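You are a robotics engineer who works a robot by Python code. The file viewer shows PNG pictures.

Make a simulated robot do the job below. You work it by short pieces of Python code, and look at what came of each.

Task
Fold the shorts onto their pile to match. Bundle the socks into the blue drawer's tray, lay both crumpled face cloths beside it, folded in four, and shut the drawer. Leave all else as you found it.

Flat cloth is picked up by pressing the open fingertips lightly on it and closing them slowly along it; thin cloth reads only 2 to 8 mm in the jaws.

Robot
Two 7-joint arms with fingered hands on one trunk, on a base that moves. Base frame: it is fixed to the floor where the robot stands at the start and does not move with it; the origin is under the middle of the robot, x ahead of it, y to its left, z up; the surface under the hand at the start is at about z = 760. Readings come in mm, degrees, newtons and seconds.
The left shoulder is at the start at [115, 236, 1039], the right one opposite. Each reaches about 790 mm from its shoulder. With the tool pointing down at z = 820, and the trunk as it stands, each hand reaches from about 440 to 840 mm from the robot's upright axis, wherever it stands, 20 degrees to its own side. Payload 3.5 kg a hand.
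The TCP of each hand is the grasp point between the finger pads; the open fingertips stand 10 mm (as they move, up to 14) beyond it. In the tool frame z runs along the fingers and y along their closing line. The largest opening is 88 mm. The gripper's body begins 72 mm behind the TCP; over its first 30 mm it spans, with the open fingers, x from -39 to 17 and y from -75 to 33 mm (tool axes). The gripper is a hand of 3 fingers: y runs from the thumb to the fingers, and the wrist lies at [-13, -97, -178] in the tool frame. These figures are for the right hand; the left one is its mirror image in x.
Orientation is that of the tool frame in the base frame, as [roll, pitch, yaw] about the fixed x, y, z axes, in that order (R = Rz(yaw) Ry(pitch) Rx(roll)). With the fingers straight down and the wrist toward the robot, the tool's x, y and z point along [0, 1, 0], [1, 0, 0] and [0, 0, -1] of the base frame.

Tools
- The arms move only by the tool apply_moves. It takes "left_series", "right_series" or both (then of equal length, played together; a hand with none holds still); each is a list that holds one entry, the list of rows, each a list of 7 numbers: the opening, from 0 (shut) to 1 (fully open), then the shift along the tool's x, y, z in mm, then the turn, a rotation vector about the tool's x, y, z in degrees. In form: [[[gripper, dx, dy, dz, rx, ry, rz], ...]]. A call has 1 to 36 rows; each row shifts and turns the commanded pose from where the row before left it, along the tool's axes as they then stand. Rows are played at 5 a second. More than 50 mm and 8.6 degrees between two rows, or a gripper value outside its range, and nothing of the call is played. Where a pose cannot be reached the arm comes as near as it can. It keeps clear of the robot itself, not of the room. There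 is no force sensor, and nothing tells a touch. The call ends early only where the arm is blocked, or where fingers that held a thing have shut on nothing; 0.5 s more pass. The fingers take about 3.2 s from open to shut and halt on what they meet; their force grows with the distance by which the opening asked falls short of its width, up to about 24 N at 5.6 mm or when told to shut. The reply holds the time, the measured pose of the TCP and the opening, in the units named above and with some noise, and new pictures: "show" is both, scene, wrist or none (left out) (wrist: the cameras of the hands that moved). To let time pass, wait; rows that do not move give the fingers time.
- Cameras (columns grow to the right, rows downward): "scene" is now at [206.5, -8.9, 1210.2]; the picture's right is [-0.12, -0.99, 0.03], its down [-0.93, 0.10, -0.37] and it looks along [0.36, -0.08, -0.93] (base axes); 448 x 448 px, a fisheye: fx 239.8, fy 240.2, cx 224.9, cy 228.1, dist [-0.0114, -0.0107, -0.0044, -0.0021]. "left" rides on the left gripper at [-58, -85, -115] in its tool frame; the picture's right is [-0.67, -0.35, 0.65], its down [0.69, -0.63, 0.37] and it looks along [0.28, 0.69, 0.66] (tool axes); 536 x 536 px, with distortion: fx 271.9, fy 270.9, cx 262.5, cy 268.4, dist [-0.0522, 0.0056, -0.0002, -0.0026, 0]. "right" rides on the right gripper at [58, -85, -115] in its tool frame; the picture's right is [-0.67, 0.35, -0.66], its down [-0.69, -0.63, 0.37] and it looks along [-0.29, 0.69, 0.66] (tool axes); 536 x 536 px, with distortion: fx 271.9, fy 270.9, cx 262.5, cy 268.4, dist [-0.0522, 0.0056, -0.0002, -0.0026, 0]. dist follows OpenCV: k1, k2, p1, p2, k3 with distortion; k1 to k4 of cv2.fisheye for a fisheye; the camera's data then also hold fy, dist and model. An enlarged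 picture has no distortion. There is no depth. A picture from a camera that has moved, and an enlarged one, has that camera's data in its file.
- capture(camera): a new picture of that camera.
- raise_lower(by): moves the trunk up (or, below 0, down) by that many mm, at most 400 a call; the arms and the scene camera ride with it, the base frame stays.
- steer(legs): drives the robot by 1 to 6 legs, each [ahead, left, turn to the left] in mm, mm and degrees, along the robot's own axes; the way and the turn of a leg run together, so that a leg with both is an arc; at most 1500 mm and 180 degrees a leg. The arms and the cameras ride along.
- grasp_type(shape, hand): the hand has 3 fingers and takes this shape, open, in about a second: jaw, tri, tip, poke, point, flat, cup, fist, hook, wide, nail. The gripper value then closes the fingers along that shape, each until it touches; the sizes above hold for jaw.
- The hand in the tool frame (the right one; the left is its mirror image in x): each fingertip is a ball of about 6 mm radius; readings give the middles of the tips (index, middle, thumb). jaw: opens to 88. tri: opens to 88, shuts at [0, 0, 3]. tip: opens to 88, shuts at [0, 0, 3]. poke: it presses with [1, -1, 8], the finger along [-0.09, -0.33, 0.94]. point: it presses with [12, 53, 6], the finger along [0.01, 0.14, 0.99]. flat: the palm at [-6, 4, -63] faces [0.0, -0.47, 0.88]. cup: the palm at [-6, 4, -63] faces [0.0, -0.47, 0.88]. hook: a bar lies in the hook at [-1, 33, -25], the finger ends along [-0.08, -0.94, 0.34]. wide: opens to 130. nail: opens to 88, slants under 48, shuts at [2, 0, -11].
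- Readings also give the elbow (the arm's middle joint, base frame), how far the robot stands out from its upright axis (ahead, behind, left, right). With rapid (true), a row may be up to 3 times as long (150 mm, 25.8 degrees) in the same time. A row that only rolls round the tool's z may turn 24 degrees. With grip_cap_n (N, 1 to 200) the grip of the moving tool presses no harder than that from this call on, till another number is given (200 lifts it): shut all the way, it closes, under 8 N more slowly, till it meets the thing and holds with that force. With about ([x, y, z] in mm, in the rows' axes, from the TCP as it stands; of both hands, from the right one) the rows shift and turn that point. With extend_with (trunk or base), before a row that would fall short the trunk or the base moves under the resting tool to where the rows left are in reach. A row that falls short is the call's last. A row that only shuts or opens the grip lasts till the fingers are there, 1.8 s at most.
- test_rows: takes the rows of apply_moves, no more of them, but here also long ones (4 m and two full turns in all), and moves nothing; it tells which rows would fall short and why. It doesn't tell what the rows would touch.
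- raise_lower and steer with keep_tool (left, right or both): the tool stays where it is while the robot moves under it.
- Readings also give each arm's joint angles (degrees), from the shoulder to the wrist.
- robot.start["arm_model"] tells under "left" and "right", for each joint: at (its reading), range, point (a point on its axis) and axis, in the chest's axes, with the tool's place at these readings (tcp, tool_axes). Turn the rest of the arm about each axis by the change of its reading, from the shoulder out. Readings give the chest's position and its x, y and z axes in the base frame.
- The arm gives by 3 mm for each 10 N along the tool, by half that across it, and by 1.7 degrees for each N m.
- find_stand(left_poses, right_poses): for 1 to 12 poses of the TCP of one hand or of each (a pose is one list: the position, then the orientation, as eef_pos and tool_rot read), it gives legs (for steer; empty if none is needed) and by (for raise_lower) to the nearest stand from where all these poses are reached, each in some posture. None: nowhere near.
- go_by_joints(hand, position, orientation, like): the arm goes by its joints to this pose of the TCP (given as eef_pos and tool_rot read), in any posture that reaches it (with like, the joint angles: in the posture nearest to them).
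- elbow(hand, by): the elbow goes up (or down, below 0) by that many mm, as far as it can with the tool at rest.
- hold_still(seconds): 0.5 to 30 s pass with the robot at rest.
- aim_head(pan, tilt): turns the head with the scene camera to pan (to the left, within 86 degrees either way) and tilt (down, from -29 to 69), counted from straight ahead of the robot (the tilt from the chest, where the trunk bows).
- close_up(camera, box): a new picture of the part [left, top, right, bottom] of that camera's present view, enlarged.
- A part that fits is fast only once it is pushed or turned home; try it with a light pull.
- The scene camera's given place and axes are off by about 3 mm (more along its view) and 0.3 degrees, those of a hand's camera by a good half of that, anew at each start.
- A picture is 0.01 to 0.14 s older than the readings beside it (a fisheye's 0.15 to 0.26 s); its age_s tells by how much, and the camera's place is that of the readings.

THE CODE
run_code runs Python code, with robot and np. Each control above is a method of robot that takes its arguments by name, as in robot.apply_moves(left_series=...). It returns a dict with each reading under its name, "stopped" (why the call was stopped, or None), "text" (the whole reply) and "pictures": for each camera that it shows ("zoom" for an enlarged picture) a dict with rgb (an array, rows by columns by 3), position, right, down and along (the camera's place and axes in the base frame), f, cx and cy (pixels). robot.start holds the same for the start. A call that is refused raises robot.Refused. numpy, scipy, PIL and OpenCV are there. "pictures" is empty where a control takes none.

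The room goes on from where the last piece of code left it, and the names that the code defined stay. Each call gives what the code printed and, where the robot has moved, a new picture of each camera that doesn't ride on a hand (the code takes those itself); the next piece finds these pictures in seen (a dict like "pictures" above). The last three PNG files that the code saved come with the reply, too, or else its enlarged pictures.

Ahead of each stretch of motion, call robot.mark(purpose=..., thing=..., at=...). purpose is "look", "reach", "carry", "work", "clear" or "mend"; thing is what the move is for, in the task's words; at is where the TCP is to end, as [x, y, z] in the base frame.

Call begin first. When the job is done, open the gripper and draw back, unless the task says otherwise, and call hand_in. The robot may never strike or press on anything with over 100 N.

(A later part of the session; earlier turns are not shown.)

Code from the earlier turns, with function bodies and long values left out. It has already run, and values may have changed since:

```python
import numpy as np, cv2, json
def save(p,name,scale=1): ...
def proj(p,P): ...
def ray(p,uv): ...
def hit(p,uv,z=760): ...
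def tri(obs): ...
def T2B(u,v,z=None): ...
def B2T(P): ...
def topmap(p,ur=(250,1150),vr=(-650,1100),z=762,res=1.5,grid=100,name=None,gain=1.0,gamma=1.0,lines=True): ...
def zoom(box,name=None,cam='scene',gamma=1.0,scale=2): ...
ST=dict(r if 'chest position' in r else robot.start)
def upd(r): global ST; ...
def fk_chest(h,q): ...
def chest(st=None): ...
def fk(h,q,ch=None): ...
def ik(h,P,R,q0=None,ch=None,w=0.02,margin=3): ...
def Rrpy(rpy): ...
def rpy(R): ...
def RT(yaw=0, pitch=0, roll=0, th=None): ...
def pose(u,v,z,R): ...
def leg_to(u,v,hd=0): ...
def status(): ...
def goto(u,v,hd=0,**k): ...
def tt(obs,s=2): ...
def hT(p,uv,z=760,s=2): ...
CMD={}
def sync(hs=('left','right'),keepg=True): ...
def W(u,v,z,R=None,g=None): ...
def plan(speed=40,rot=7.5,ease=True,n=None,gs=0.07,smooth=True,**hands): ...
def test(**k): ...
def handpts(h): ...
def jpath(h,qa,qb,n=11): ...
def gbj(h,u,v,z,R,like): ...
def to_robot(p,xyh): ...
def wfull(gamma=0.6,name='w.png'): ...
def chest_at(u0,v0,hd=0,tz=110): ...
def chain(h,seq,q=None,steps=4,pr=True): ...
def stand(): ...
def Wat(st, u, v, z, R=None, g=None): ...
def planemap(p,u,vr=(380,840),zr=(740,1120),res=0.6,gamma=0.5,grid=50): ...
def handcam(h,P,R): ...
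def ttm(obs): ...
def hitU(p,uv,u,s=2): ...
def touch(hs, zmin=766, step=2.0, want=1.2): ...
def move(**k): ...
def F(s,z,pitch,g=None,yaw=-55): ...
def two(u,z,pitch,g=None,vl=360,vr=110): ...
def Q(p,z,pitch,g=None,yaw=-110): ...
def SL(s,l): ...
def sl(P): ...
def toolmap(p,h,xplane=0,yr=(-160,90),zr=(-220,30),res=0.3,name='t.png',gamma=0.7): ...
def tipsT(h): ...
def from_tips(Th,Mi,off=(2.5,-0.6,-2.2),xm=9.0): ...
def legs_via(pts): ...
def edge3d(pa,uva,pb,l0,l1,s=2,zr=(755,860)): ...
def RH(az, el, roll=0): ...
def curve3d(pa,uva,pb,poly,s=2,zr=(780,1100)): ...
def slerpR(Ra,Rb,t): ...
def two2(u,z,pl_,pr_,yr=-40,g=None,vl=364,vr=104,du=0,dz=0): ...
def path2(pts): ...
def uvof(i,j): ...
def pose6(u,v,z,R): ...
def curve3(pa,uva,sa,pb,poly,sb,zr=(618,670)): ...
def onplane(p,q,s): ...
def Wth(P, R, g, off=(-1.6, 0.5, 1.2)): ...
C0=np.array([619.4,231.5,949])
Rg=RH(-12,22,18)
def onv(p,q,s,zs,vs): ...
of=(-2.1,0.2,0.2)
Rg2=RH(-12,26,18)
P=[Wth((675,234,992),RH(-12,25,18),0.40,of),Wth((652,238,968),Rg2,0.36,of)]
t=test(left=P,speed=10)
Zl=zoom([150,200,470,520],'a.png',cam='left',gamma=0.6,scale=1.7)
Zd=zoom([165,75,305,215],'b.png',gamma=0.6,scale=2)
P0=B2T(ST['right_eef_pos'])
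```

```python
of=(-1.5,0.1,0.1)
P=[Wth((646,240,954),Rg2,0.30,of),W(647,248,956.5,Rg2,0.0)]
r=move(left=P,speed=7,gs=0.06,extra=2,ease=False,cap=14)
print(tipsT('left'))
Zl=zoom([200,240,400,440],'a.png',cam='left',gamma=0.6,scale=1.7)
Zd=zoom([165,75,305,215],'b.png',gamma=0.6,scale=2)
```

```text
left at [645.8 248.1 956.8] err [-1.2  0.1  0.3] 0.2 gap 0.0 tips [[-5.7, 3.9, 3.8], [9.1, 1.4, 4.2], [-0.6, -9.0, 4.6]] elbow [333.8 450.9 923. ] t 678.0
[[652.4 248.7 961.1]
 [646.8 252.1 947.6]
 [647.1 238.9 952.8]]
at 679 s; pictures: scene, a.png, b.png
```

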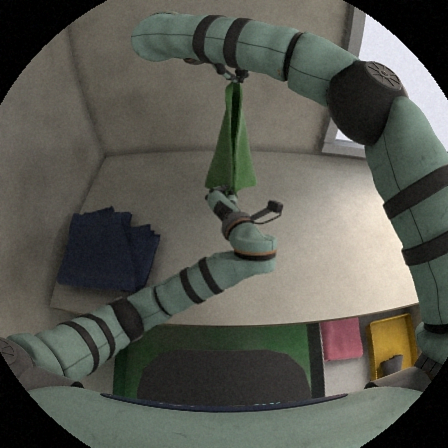

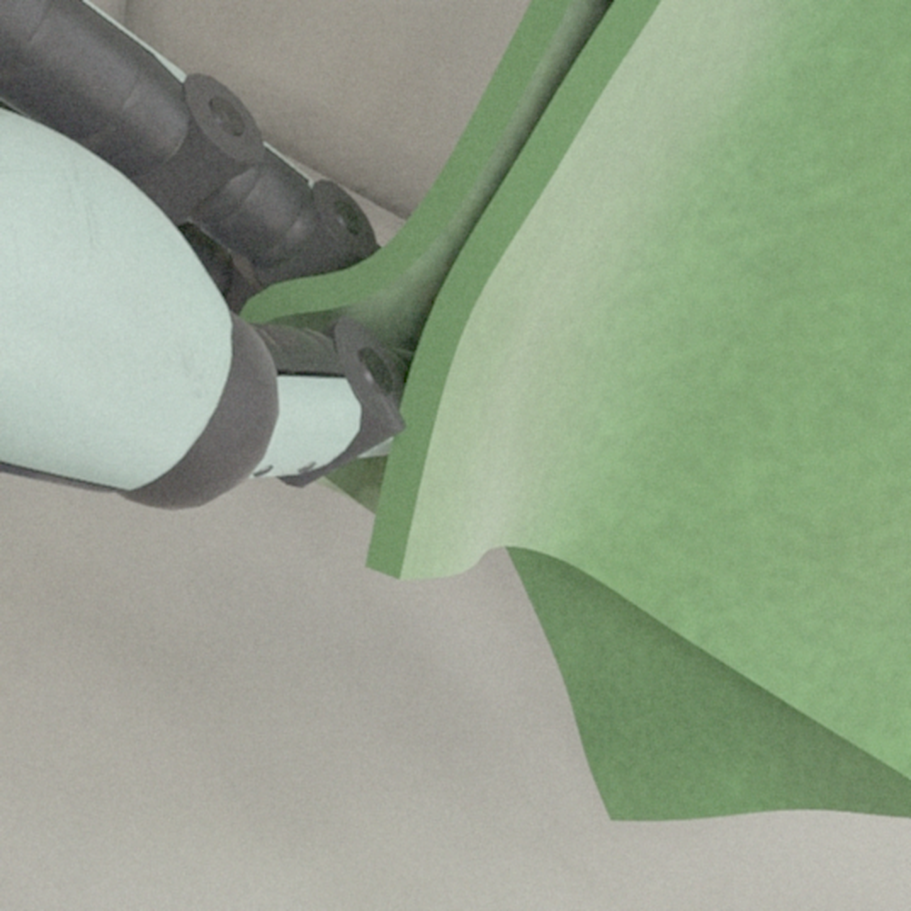

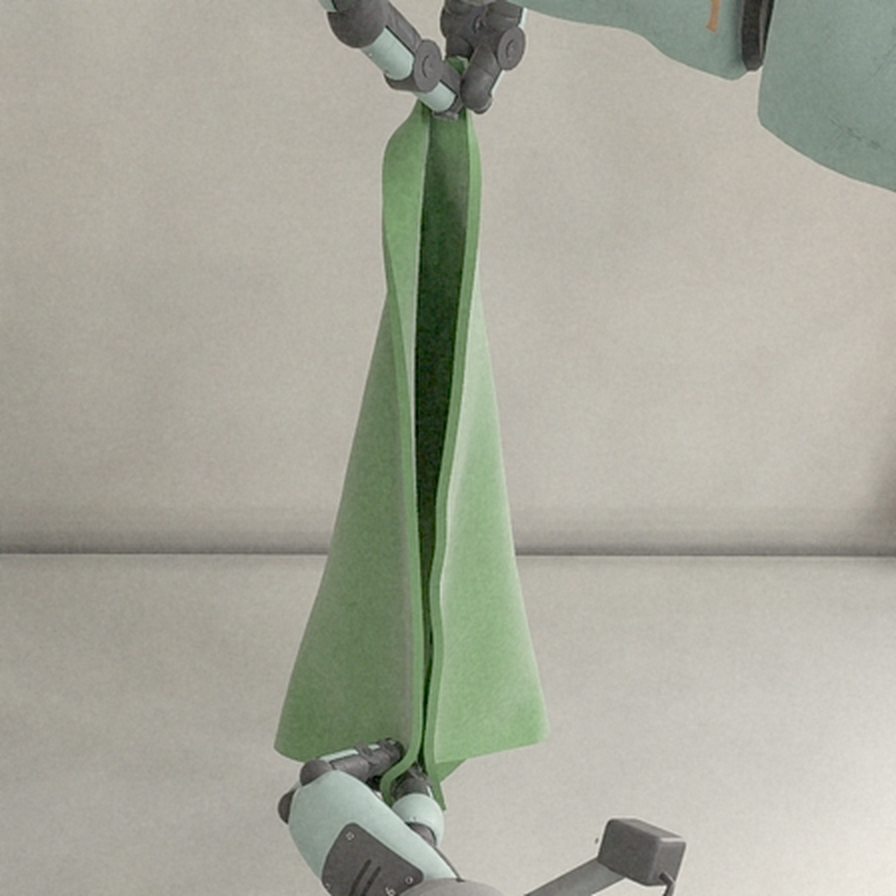

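```python
RL=RT(0,22); 
PL=[W(640,300,985,slerpR(Rg2,RL,0.3),0.0),W(662,352,1045,slerpR(Rg2,RL,0.7),0.0),W(705,365,1105,RL,0.0)]
PR=[W(718,172,1172,RT(-36,23),0.0),W(708,120,1130,RT(-20,22),0.0),W(705,107,1105,RT(-8,22),0.0)]
t=test(left=PL,right=PR,speed=18,rot=6)
pl_=plan(left=PL,right=PR,speed=18,rot=6); print(np.linalg.norm(pl_['left'][2]-pl_['right'][2],axis=1).round())
robot.mark(purpose='work',thing='green face cloth',at=list(T2B(705,365,1105)))
if 'every row' in t['text']: r=move(left=PL,right=PR,speed=18,rot=6,extra=2)
ps=wfull(0.6)
Zd=zoom([130,85,320,275],'b.png',gamma=0.6,scale=2)
```

```text
15 rows: every row is in reach
left fingertips at the last pose, as now bent (base frame): [[512.0, 605.0, 1103.0], [505.0, 617.0, 1102.0], [502.0, 606.0, 1099.0]]
right fingertips at the last pose, as now bent (base frame): [[614.0, 380.0, 1107.0], [612.0, 363.0, 1106.0], [604.0, 371.0, 1105.0]]
[254. 249. 245. 242. 239. 238. 239. 243. 248. 252. 255. 257. 258. 258.
 258.]
left at [ 703.3  365.2 1105.2] err [-1.7  0.2  0.2] 0.2 gap 0.0 tips [[-5.6, 2.1, 2.3], [7.4, -0.1, 3.0], [-0.3, -8.3, 4.4]] elbow [ 438.9  597.6 1082. ] t 683.6
right at [ 703.1  107.4 1106. ] err [-1.9  0.4  1. ] 0.2 gap 4.0 tips [[5.9, 8.9, 3.6], [-8.4, 2.6, 0.7], [0.1, -3.0, 0.9]] elbow [ 425.9 -145.4 1229. ] t 683.6
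at 684 s; pictures: scene, w.png, b.png
```

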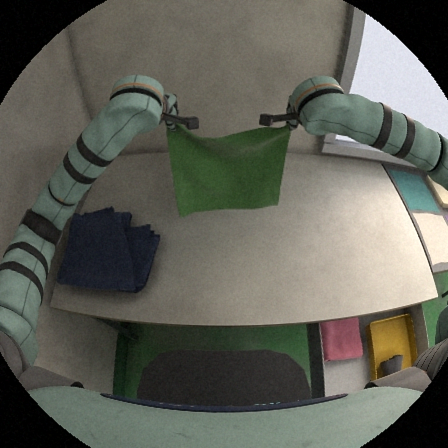

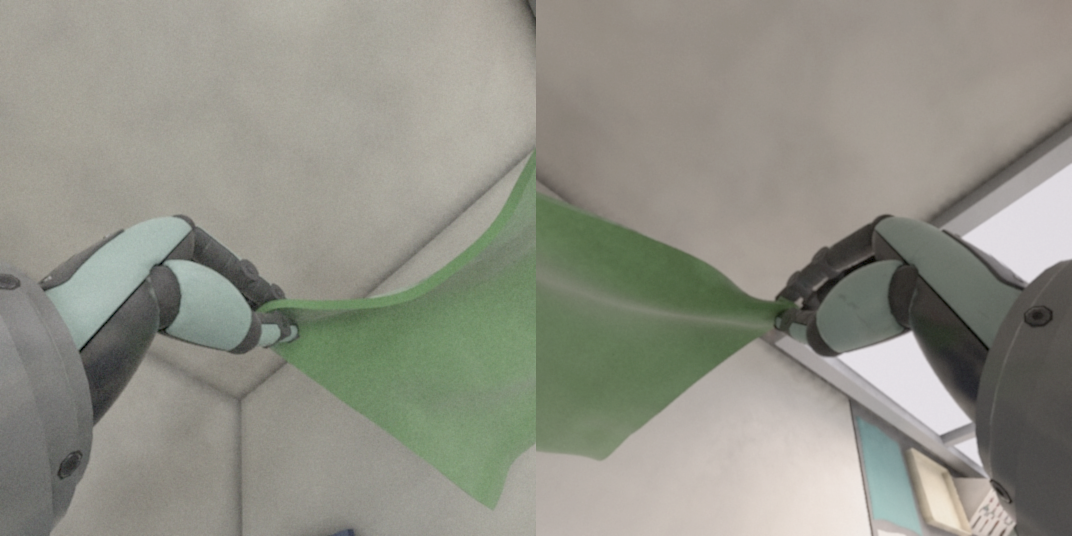

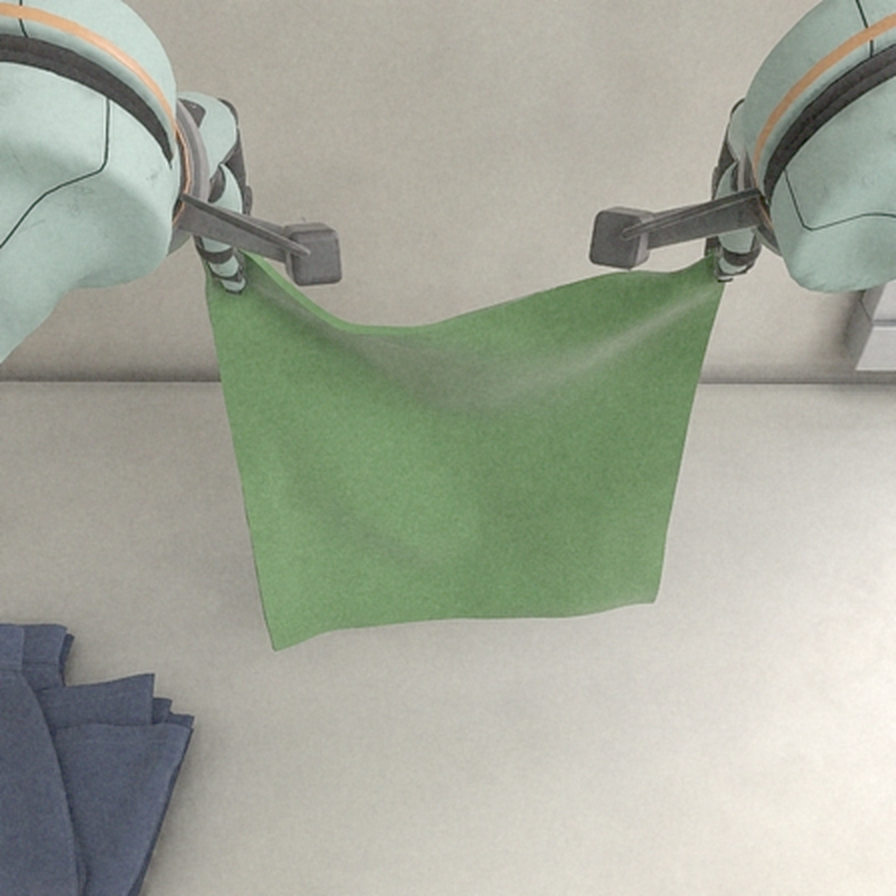

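```python
BL,e1_=ttm([(Zd,(274,650),2),(ps['left'],(495,510),1)]); BR,e2_=ttm([(Zd,(656,601),2),(ps['right'],(604-536,460),1)])
print(BL,e1_,BR,e2_,np.linalg.norm(BL-BR),np.linalg.norm(BL-B2T(ST['left_eef_pos'])),np.linalg.norm(BR-B2T(ST['right_eef_pos'])))
def P2(pts,vl=374,vr=100,dzr=0):
    return dict(left=[W(u,vl,z,RT(yl,pp),0.0) for u,z,pp,yl,yr in pts],right=[W(u,vr,z+dzr,RT(yr,pp),0.0) for u,z,pp,yl,yr in pts])
F1=P2([(730,1075,22,0,-6),(712,1040,22,0,-6),(675,1022,22,0,-4),(610,1008,18,0,-2),(548,955,8,0,0),(500,888,-4,0,0)])
F2=P2([(518,882,-14,0,0),(566,868,-24,0,0),(630,838,-32,0,0),(685,800,-36,0,0)])
t=test(left=F1['left']+F2['left'],right=F1['right']+F2['right'],speed=30)
```

```text
[670.1 383.9 815.4] [3.3, 3.3] [711.5  88.5 825.9] [3.8, 3.8] 298.41239097817794 292.3150040704719 280.8883875378152
22 rows: every row is in reach
left fingertips at the last pose, as now bent (base frame): [[487.0, 604.0, 797.0], [480.0, 616.0, 797.0], [477.0, 605.0, 802.0]]
right fingertips at the last pose, as now bent (base frame): [[594.0, 365.0, 792.0], [597.0, 350.0, 798.0], [589.0, 356.0, 802.0]]
at 687 s; pictures: scene
```

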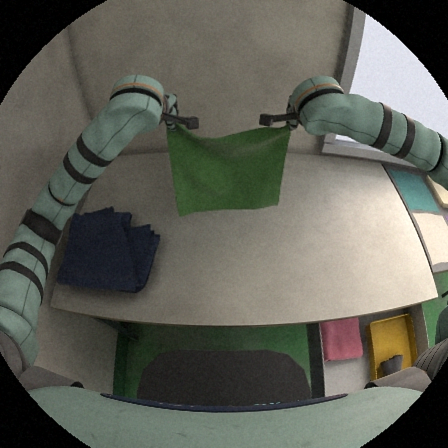

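```python
F1=P2([(735,1075,22,0,-6),(716,1046,22,0,-6),(675,1030,22,0,-4),(610,1010,18,0,-2),(548,955,8,0,0),(503,890,-4,0,0)],vl=373,vr=100)
t=test(**F1,speed=20,rot=5)
if 'every row' in t['text']: r=move(**F1,speed=20,rot=5)
ps=wfull(0.6)
p=robot.capture(camera='scene')['pictures']['scene']
uv=proj(p,T2B(600,236,790)); print(uv)
Zd=zoom([uv[0]-85,uv[1]-85,uv[0]+85,uv[1]+85],'b.png',gamma=0.7,scale=2)
im=topmap(Zd,(500,780),(20,450),z=764,res=0.5,grid=50,name='c.png',gamma=0.7)
```

```text
20 rows: every row is in reach
left fingertips at the last pose, as now bent (base frame): [[321.0, 533.0, 887.0], [314.0, 546.0, 886.0], [310.0, 534.0, 887.0]]
right fingertips at the last pose, as now bent (base frame): [[429.0, 296.0, 886.0], [429.0, 280.0, 889.0], [420.0, 286.0, 890.0]]
left at [500.4 372.7 890.1] err [-2.6 -0.3  0.1] 0.1 gap 0.0 tips [[-5.6, 2.1, 2.3], [7.5, 0.5, 3.2], [-0.3, -8.3, 4.4]] elbow [322.2 627.1 950. ] t 691.6
right at [500.9 100.2 890.9] err [-2.1  0.2  0.9] 0.2 gap 3.6 tips [[6.0, 8.6, 2.7], [-8.4, 2.6, 0.7], [0.1, -3.0, 0.9]] elbow [ 389.5 -190.8 1139. ] t 691.6
[231.4 243. ]
at 692 s; pictures: scene, w.png, b.png, c.png
```

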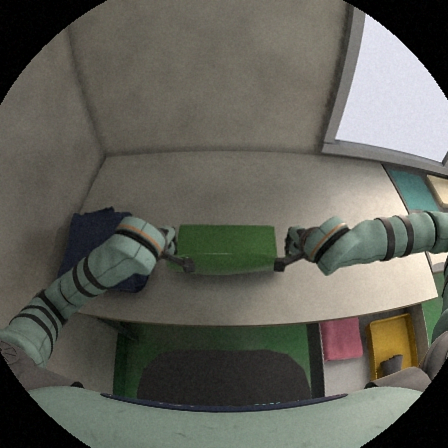

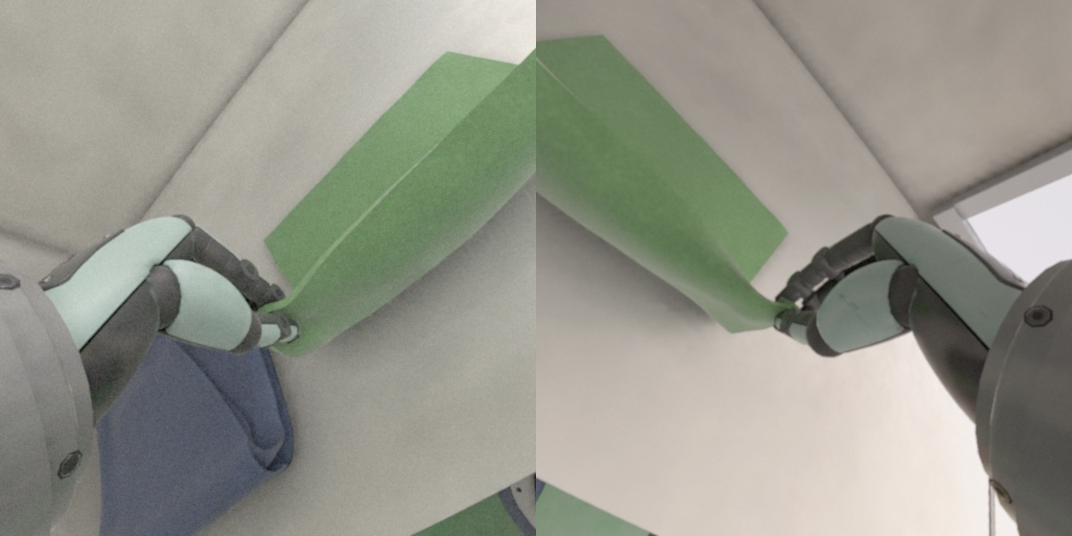

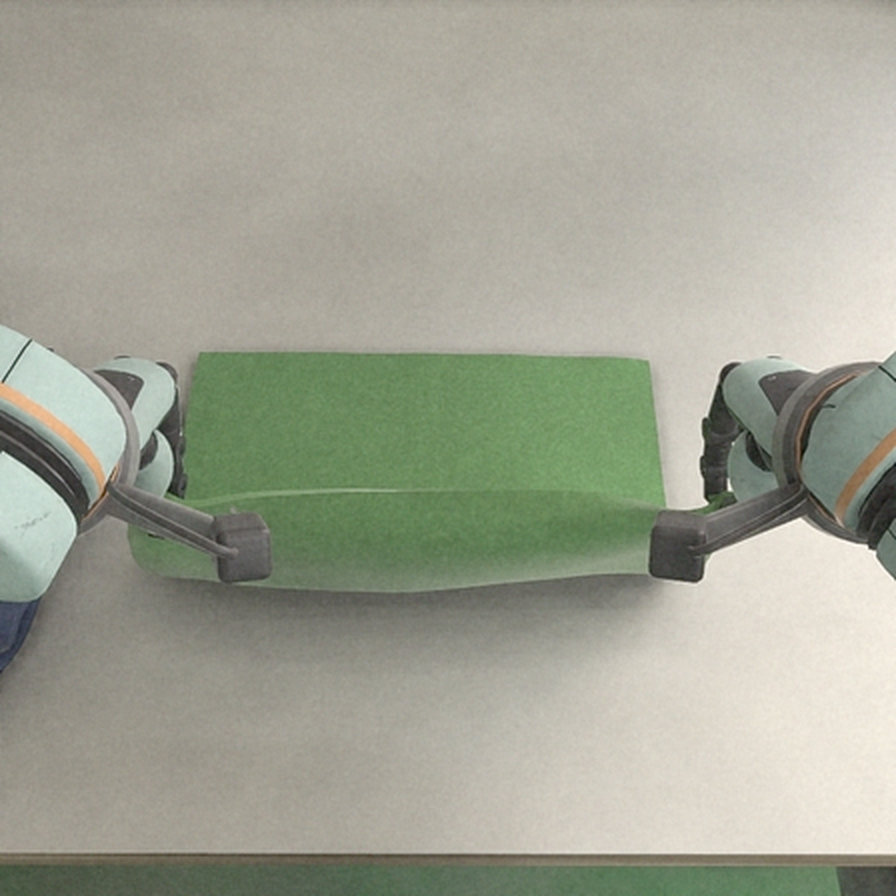

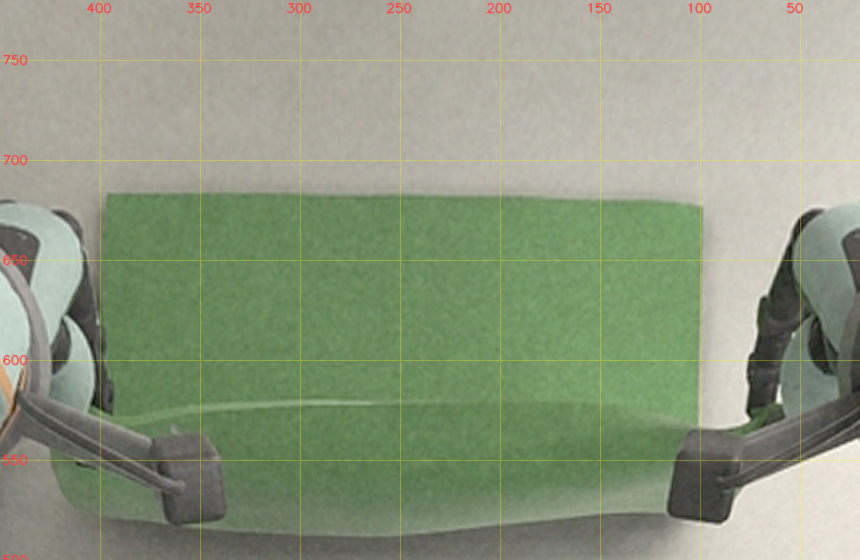

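```python
CL,a_=ttm([(Zd,(201,353),2),(ps['left'],(264,241),1),(ps['right'],(604-536,36),1)]); CR,b_=ttm([(Zd,(649,360),2),(ps['left'],(449,52),1),(ps['right'],(787-536,233),1)])
print(CL,a_,CR,b_,hT(ps['left'],(264,241),764,1),hT(ps['right'],(787-536,233),764,1))
PL=[W(515,374,884,RT(0,-14),0),W(560,376,868,RT(0,-24),0),W(615,378,836,RT(0,-33),0),W(652,379,806,RT(0,-38),0)]
PR=[W(515,101,884,RT(0,-14),0),W(558,103,868,RT(0,-24),0),W(611,105,836,RT(0,-33),0),W(648,106,806,RT(0,-38),0)]
t=test(left=PL,right=PR,speed=17,rot=5)
if 'every row' in t['text']: r=move(left=PL,right=PR,speed=17,rot=5)
Zl=zoom([150,170,410,430],'a.png',cam='left',gamma=0.6,scale=1.6)
Zr=zoom([126,170,386,430],'c.png',cam='right',gamma=0.6,scale=1.6)
Zd=zoom([uv[0]-85,uv[1]-85,uv[0]+85,uv[1]+85],'b.png',gamma=0.7,scale=2)
```

```text
[687.2 394.4 761.4] [3.0, 0.9, 2.5] [675.   98.8 767.9] [0.7, 1.0, 1.6] [684.4 392.6 764. ] [681.2  96.9 764. ]
14 rows: every row is in reach
left fingertips at the last pose, as now bent (base frame): [[455.0, 596.0, 802.0], [448.0, 608.0, 804.0], [445.0, 597.0, 808.0]]
right fingertips at the last pose, as now bent (base frame): [[558.0, 356.0, 799.0], [560.0, 341.0, 804.0], [552.0, 347.0, 808.0]]
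left at [650.8 378.6 805.8] err [-1.2 -0.4 -0.2] 0.2 gap 0.0 tips [[-5.6, 2.1, 2.3], [7.9, -1.1, 3.0], [-0.3, -8.3, 4.4]] elbow [ 423.6  522.7 1011. ] t 694.7
right at [646.4 106.5 806.9] err [-1.6  0.5  0.9] 0.3 gap 4.0 tips [[6.5, 8.2, 3.1], [-8.4, 2.6, 0.7], [0.1, -3.0, 0.9]] elbow [ 452.6  -66.6 1095. ] t 694.7
at 695 s; pictures: scene, a.png, c.png, b.png
```

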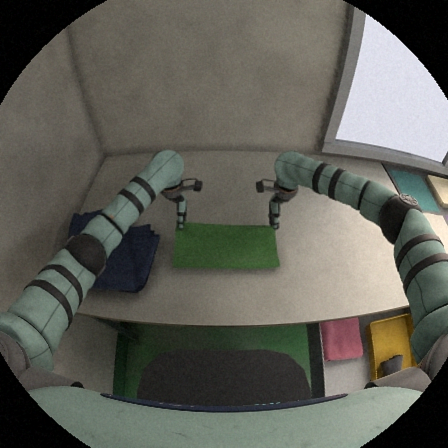

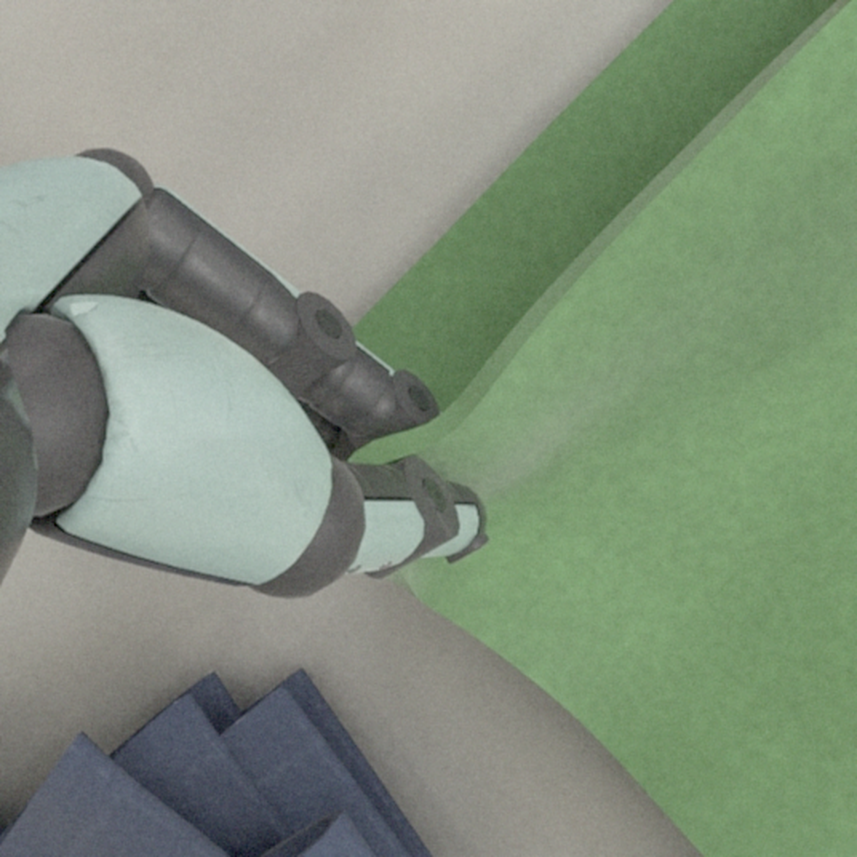

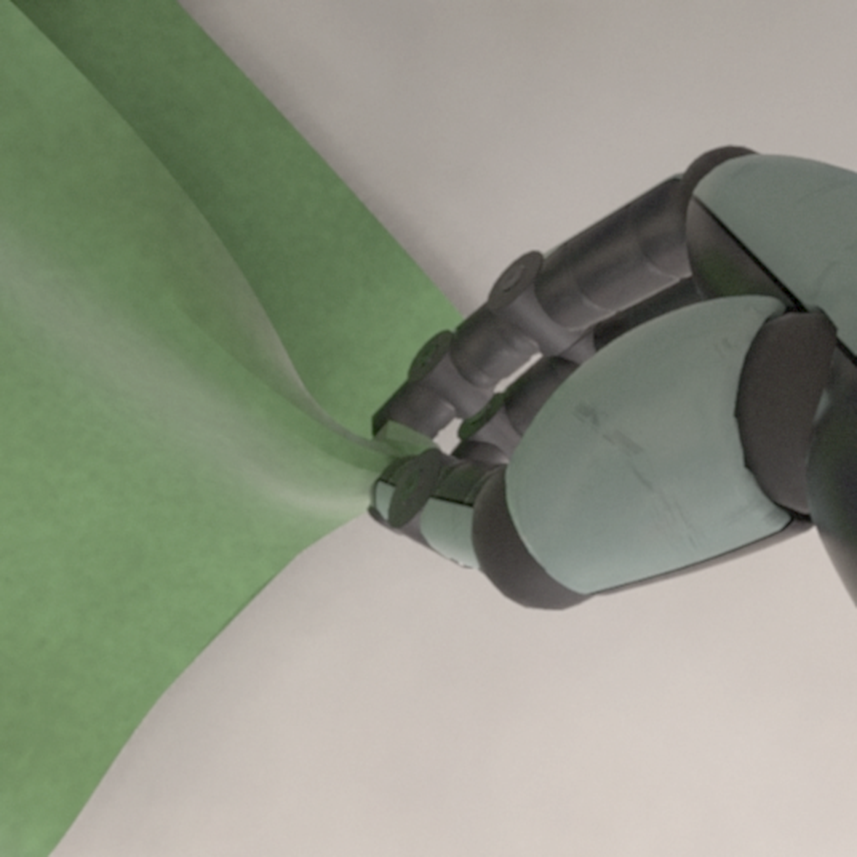

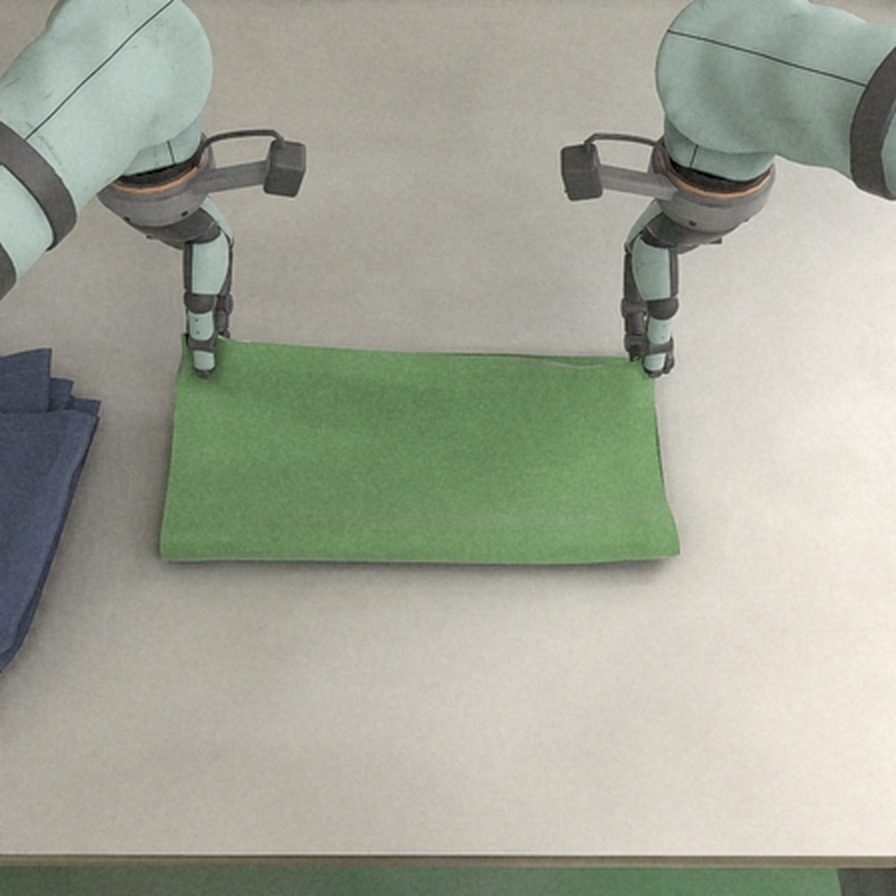

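```python
im=topmap(Zd,(480,760),(20,450),z=766,res=0.5,grid=50,name='c.png',gamma=0.7)
for q in [(175,561),(420,563),(665,556)]: print(hT(Zd,q,766,2))
print('top left corner',[hT(Zd,(183,335),z,2) for z in (810,820)])
```

```text
[530.4 393.1 766. ]
[529.4 250.1 766. ]
[534.1 106.8 766. ]
top left corner [array([662.2, 396.8, 810. ]), array([654.7, 394.3, 820. ])]
at 695 s; pictures: c.png
```

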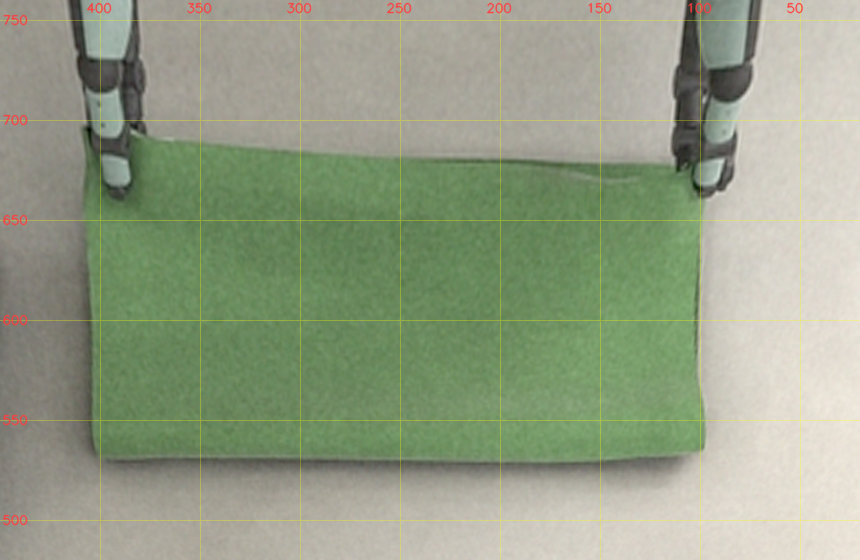

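```python
PL=[W(664,379,790,RT(0,-40),0)]; PR=[W(656,105,790,RT(0,-40),0)]
r=move(left=PL,right=PR,speed=9,rot=5)
robot.mark(purpose='clear',thing='green face cloth',at=list(T2B(700,365,835)))
PL=[W(668,379,792,RT(0,-35),0.24),W(696,381,799,RT(0,-22),0.34),W(700,365,835,RT(-12,-10),0.45)]
PR=[W(660,104,792,RT(0,-35),0.24),W(688,100,799,RT(0,-22),0.34),W(692,70,835,RT(0,-8),0.35)]
t=test(left=PL,right=PR,speed=16,gs=0.08)
if 'every row' in t['text']: r=move(left=PL,right=PR,speed=16,gs=0.08,extra=1)
Zd=zoom([uv[0]-75,uv[1]-75,uv[0]+75,uv[1]+75],'b.png',gamma=0.7,scale=2)
im=topmap(Zd,(480,760),(20,450),z=766,res=0.5,grid=50,name='c.png',gamma=0.7)
ps=wfull(0.6)
```

```text
left at [662.2 379.7 790.4] err [-1.8  0.7  0.4] 0.2 gap 0.0 tips [[-5.6, 2.1, 2.3], [7.9, -1.1, 3.0], [-0.3, -8.3, 4.4]] elbow [ 434.   500.9 1025. ] t 697.1
right at [655.1 105.7 790.7] err [-0.9  0.7  0.7] 0.5 gap 4.0 tips [[6.5, 8.2, 3.1], [-8.4, 2.6, 0.7], [0.1, -3.0, 0.9]] elbow [ 454.8  -45.8 1084. ] t 697.1
10 rows: every row is in reach
left fingertips at the last pose, as now bent (base frame): [[505.0, 602.0, 832.0], [499.0, 615.0, 833.0], [494.0, 605.0, 833.0]]
right fingertips at the last pose, as now bent (base frame): [[614.0, 341.0, 832.0], [616.0, 325.0, 835.0], [607.0, 331.0, 835.0]]
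left at [697.8 364.8 835.8] err [-2.2 -0.2  0.8] 0.3 gap 38.3 tips [[-6.0, 26.4, 3.1], [9.0, 25.7, 3.6], [0.0, -26.1, 1.3]] elbow [405.4 561.8 997. ] t 699.6
right at [691.2  69.9 835.8] err [-0.8 -0.1  0.8] 0.1 gap 29.7 tips [[4.8, 21.1, 3.0], [-8.6, 21.0, 2.8], [-0.1, -22.2, 2.9]] elbow [ 425.5 -138.7 1116. ] t 699.6
at 700 s; pictures: scene, b.png, c.png, w.png
```

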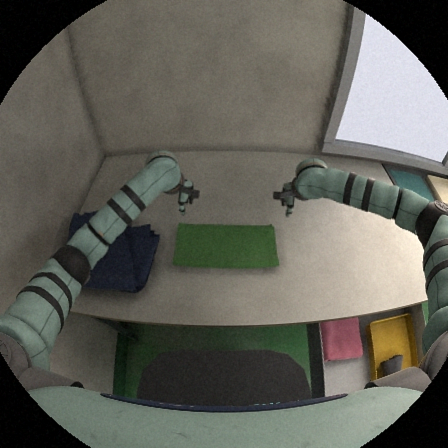

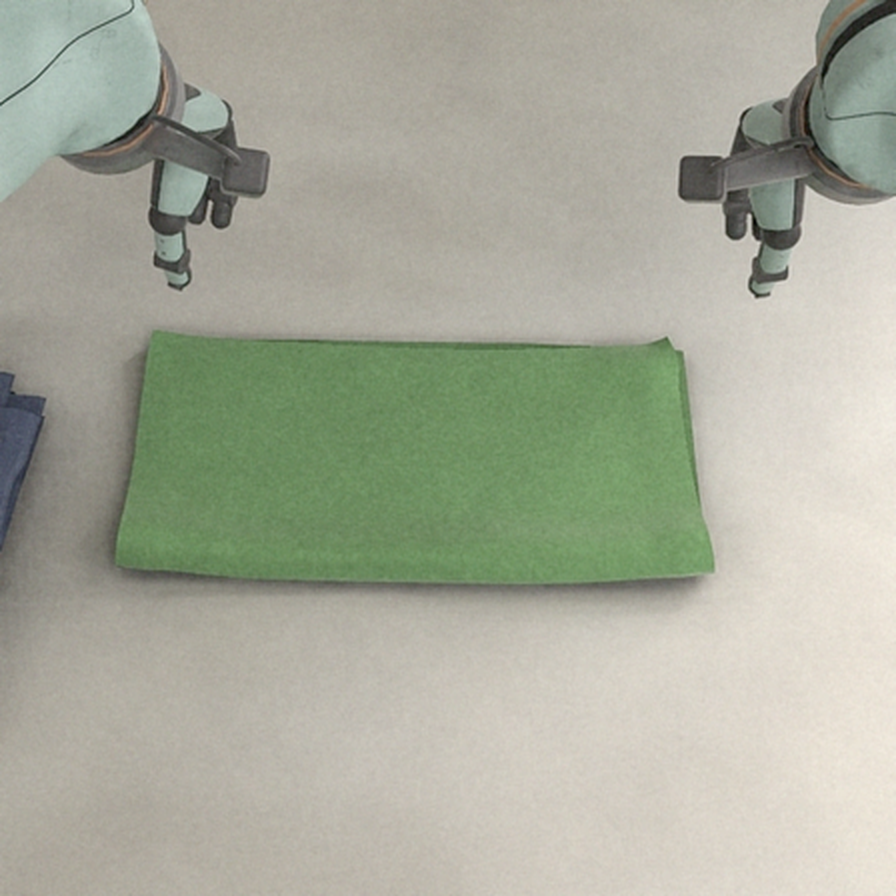

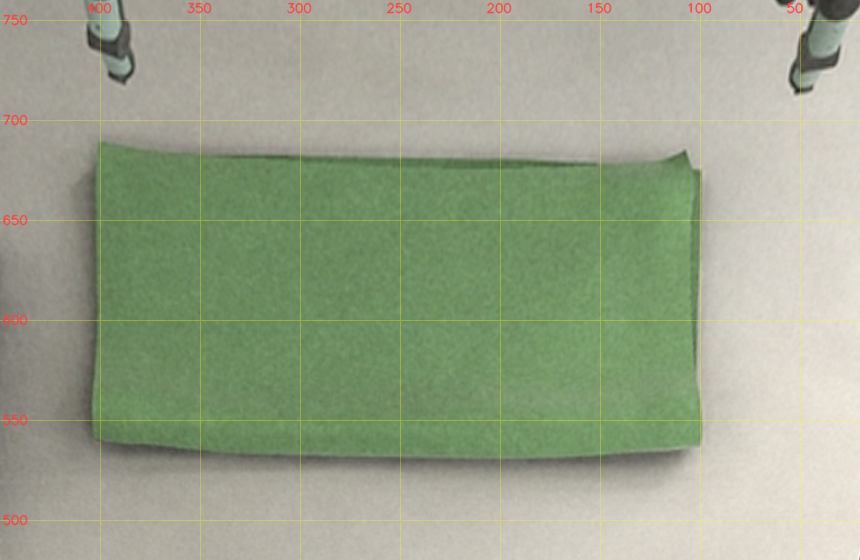

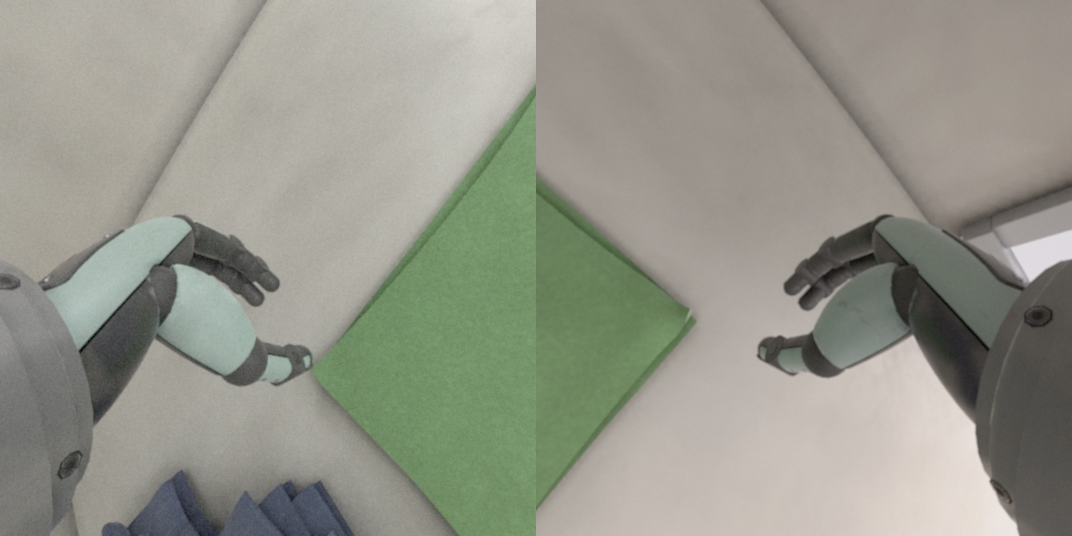

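```python
wl=[W(655,305,835,RT(-50,-3),0.62),W(604,242.5,792,RT(-91,0.8),0.77)]
wr=[W(650,10,890,RT(0,2),0.3),W(590,-45,960,RT(0,12),0.2)]
t=test(left=wl,right=wr,speed=36)
robot.mark(purpose='reach',thing='green face cloth',at=list(T2B(602,242,774)))
if 'every row' in t['text']:
    r=move(left=wl,right=wr,speed=36)
    e=B2T(np.array(ST['left_eef_pos'])-CMD['left'][0])
    r=move(left=[W(602-e[0],242.5-e[1],773.8-e[2],RT(-91,0.8),0.77)],speed=7,extra=1)
    print(tipsT('left'))
Zd=zoom([uv[0]-75,uv[1]-75,uv[0]+75,uv[1]+75],'b.png',gamma=0.7,scale=2)
```

```text
13 rows: every row is in reach
left fingertips at the last pose, as now bent (base frame): [[465.0, 431.0, 790.0], [479.0, 436.0, 789.0], [452.0, 481.0, 790.0]]
right fingertips at the last pose, as now bent (base frame): [[577.0, 200.0, 962.0], [583.0, 187.0, 962.0], [541.0, 179.0, 953.0]]
left at [602.2 243.2 792.1] err [-1.8  0.7  0.1] 0.1 gap 67.3 tips [[-4.7, 40.0, 3.8], [9.1, 39.4, 3.0], [-0.2, -41.0, 1.8]] elbow [396.3 529.8 977. ] t 703.3
right at [588.1 -45.2 960.6] err [-1.9 -0.2  0.6] 0.2 gap 15.5 tips [[5.4, 15.3, 2.4], [-8.9, 15.7, 4.2], [0.0, -14.9, 3.2]] elbow [ 277.9 -265.4 1207. ] t 703.3
left at [601.9 242.6 775.8] err [-1.8  0.8  2.1] 0.0 gap 67.3 tips [[-4.7, 40.0, 3.8], [9.1, 39.4, 3.0], [-0.2, -41.0, 1.8]] elbow [392.1 525.1 972. ] t 704.6
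[[596.5 202.6 772.6]
 [610.4 203.  773.4]
 [602.5 283.6 773.4]]
at 705 s; pictures: scene, b.png
```

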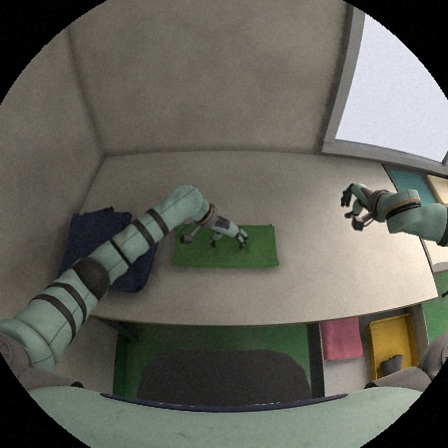

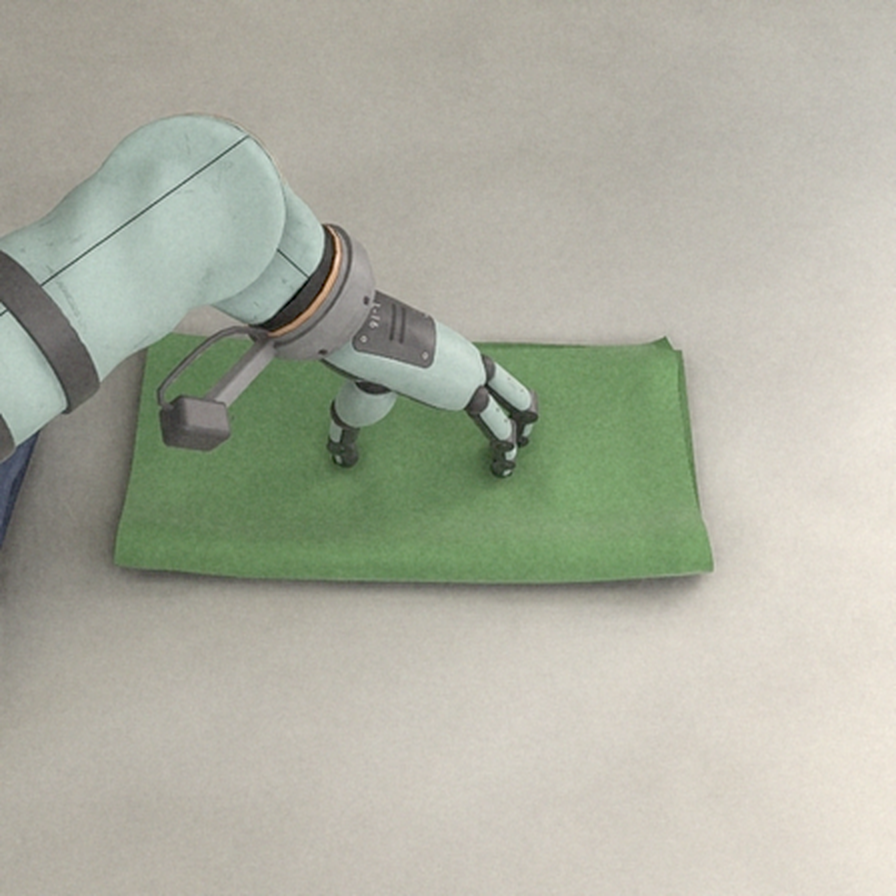

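```python
c=B2T(CMD['left'][0])
robot.mark(purpose='work',thing='green face cloth',at=list(T2B(*c)))
r=move(left=[W(c[0],c[1],c[2]-0.1,RT(-91,1.8),0.33),W(c[0],c[1],c[2]+0.8,RT(-91,1.8),0.0)],speed=7,gs=0.047,ease=False,extra=1,cap=14)
print(tipsT('left'))
Zd=zoom([uv[0]-75,uv[1]-75,uv[0]+75,uv[1]+75],'a.png',gamma=0.7,scale=2)
if ST['left_finger_gap']>10:
    robot.mark(purpose='carry',thing='green face cloth',at=list(T2B(590,280,930)))
    r=move(left=[W(c[0],c[1],810,RT(-91,1),0.0),W(600,250,880,RT(-88,0),0.0),W(590,280,930,RT(-75,0),0.0)],speed=17,extra=1)
    Zd=zoom([uv[0]-75,uv[1]-95,uv[0]+75,uv[1]+55],'b.png',gamma=0.7,scale=2)
    ps=wfull(0.7)
```

```text
left at [602.  242.3 775.5] err [-1.7  0.6  1. ] 0.1 gap 17.5 tips [[-5.6, 13.9, 3.2], [9.9, 14.3, 3.1], [-1.3, -8.0, 0.6]] elbow [391.2 525.5 970. ] t 708.4
[[596.2 228.4 772.7]
 [611.7 227.8 772.8]
 [600.9 250.3 774.7]]
left at [588.6 280.8 931.4] err [-1.4  0.8  1.4] 0.3 gap 17.2 tips [[-4.8, 12.6, 2.9], [9.3, 14.7, 2.3], [0.6, -8.6, 0.5]] elbow [ 410.5  599.8 1025. ] t 711.1
at 712 s; pictures: scene, a.png, b.png, w.png
```

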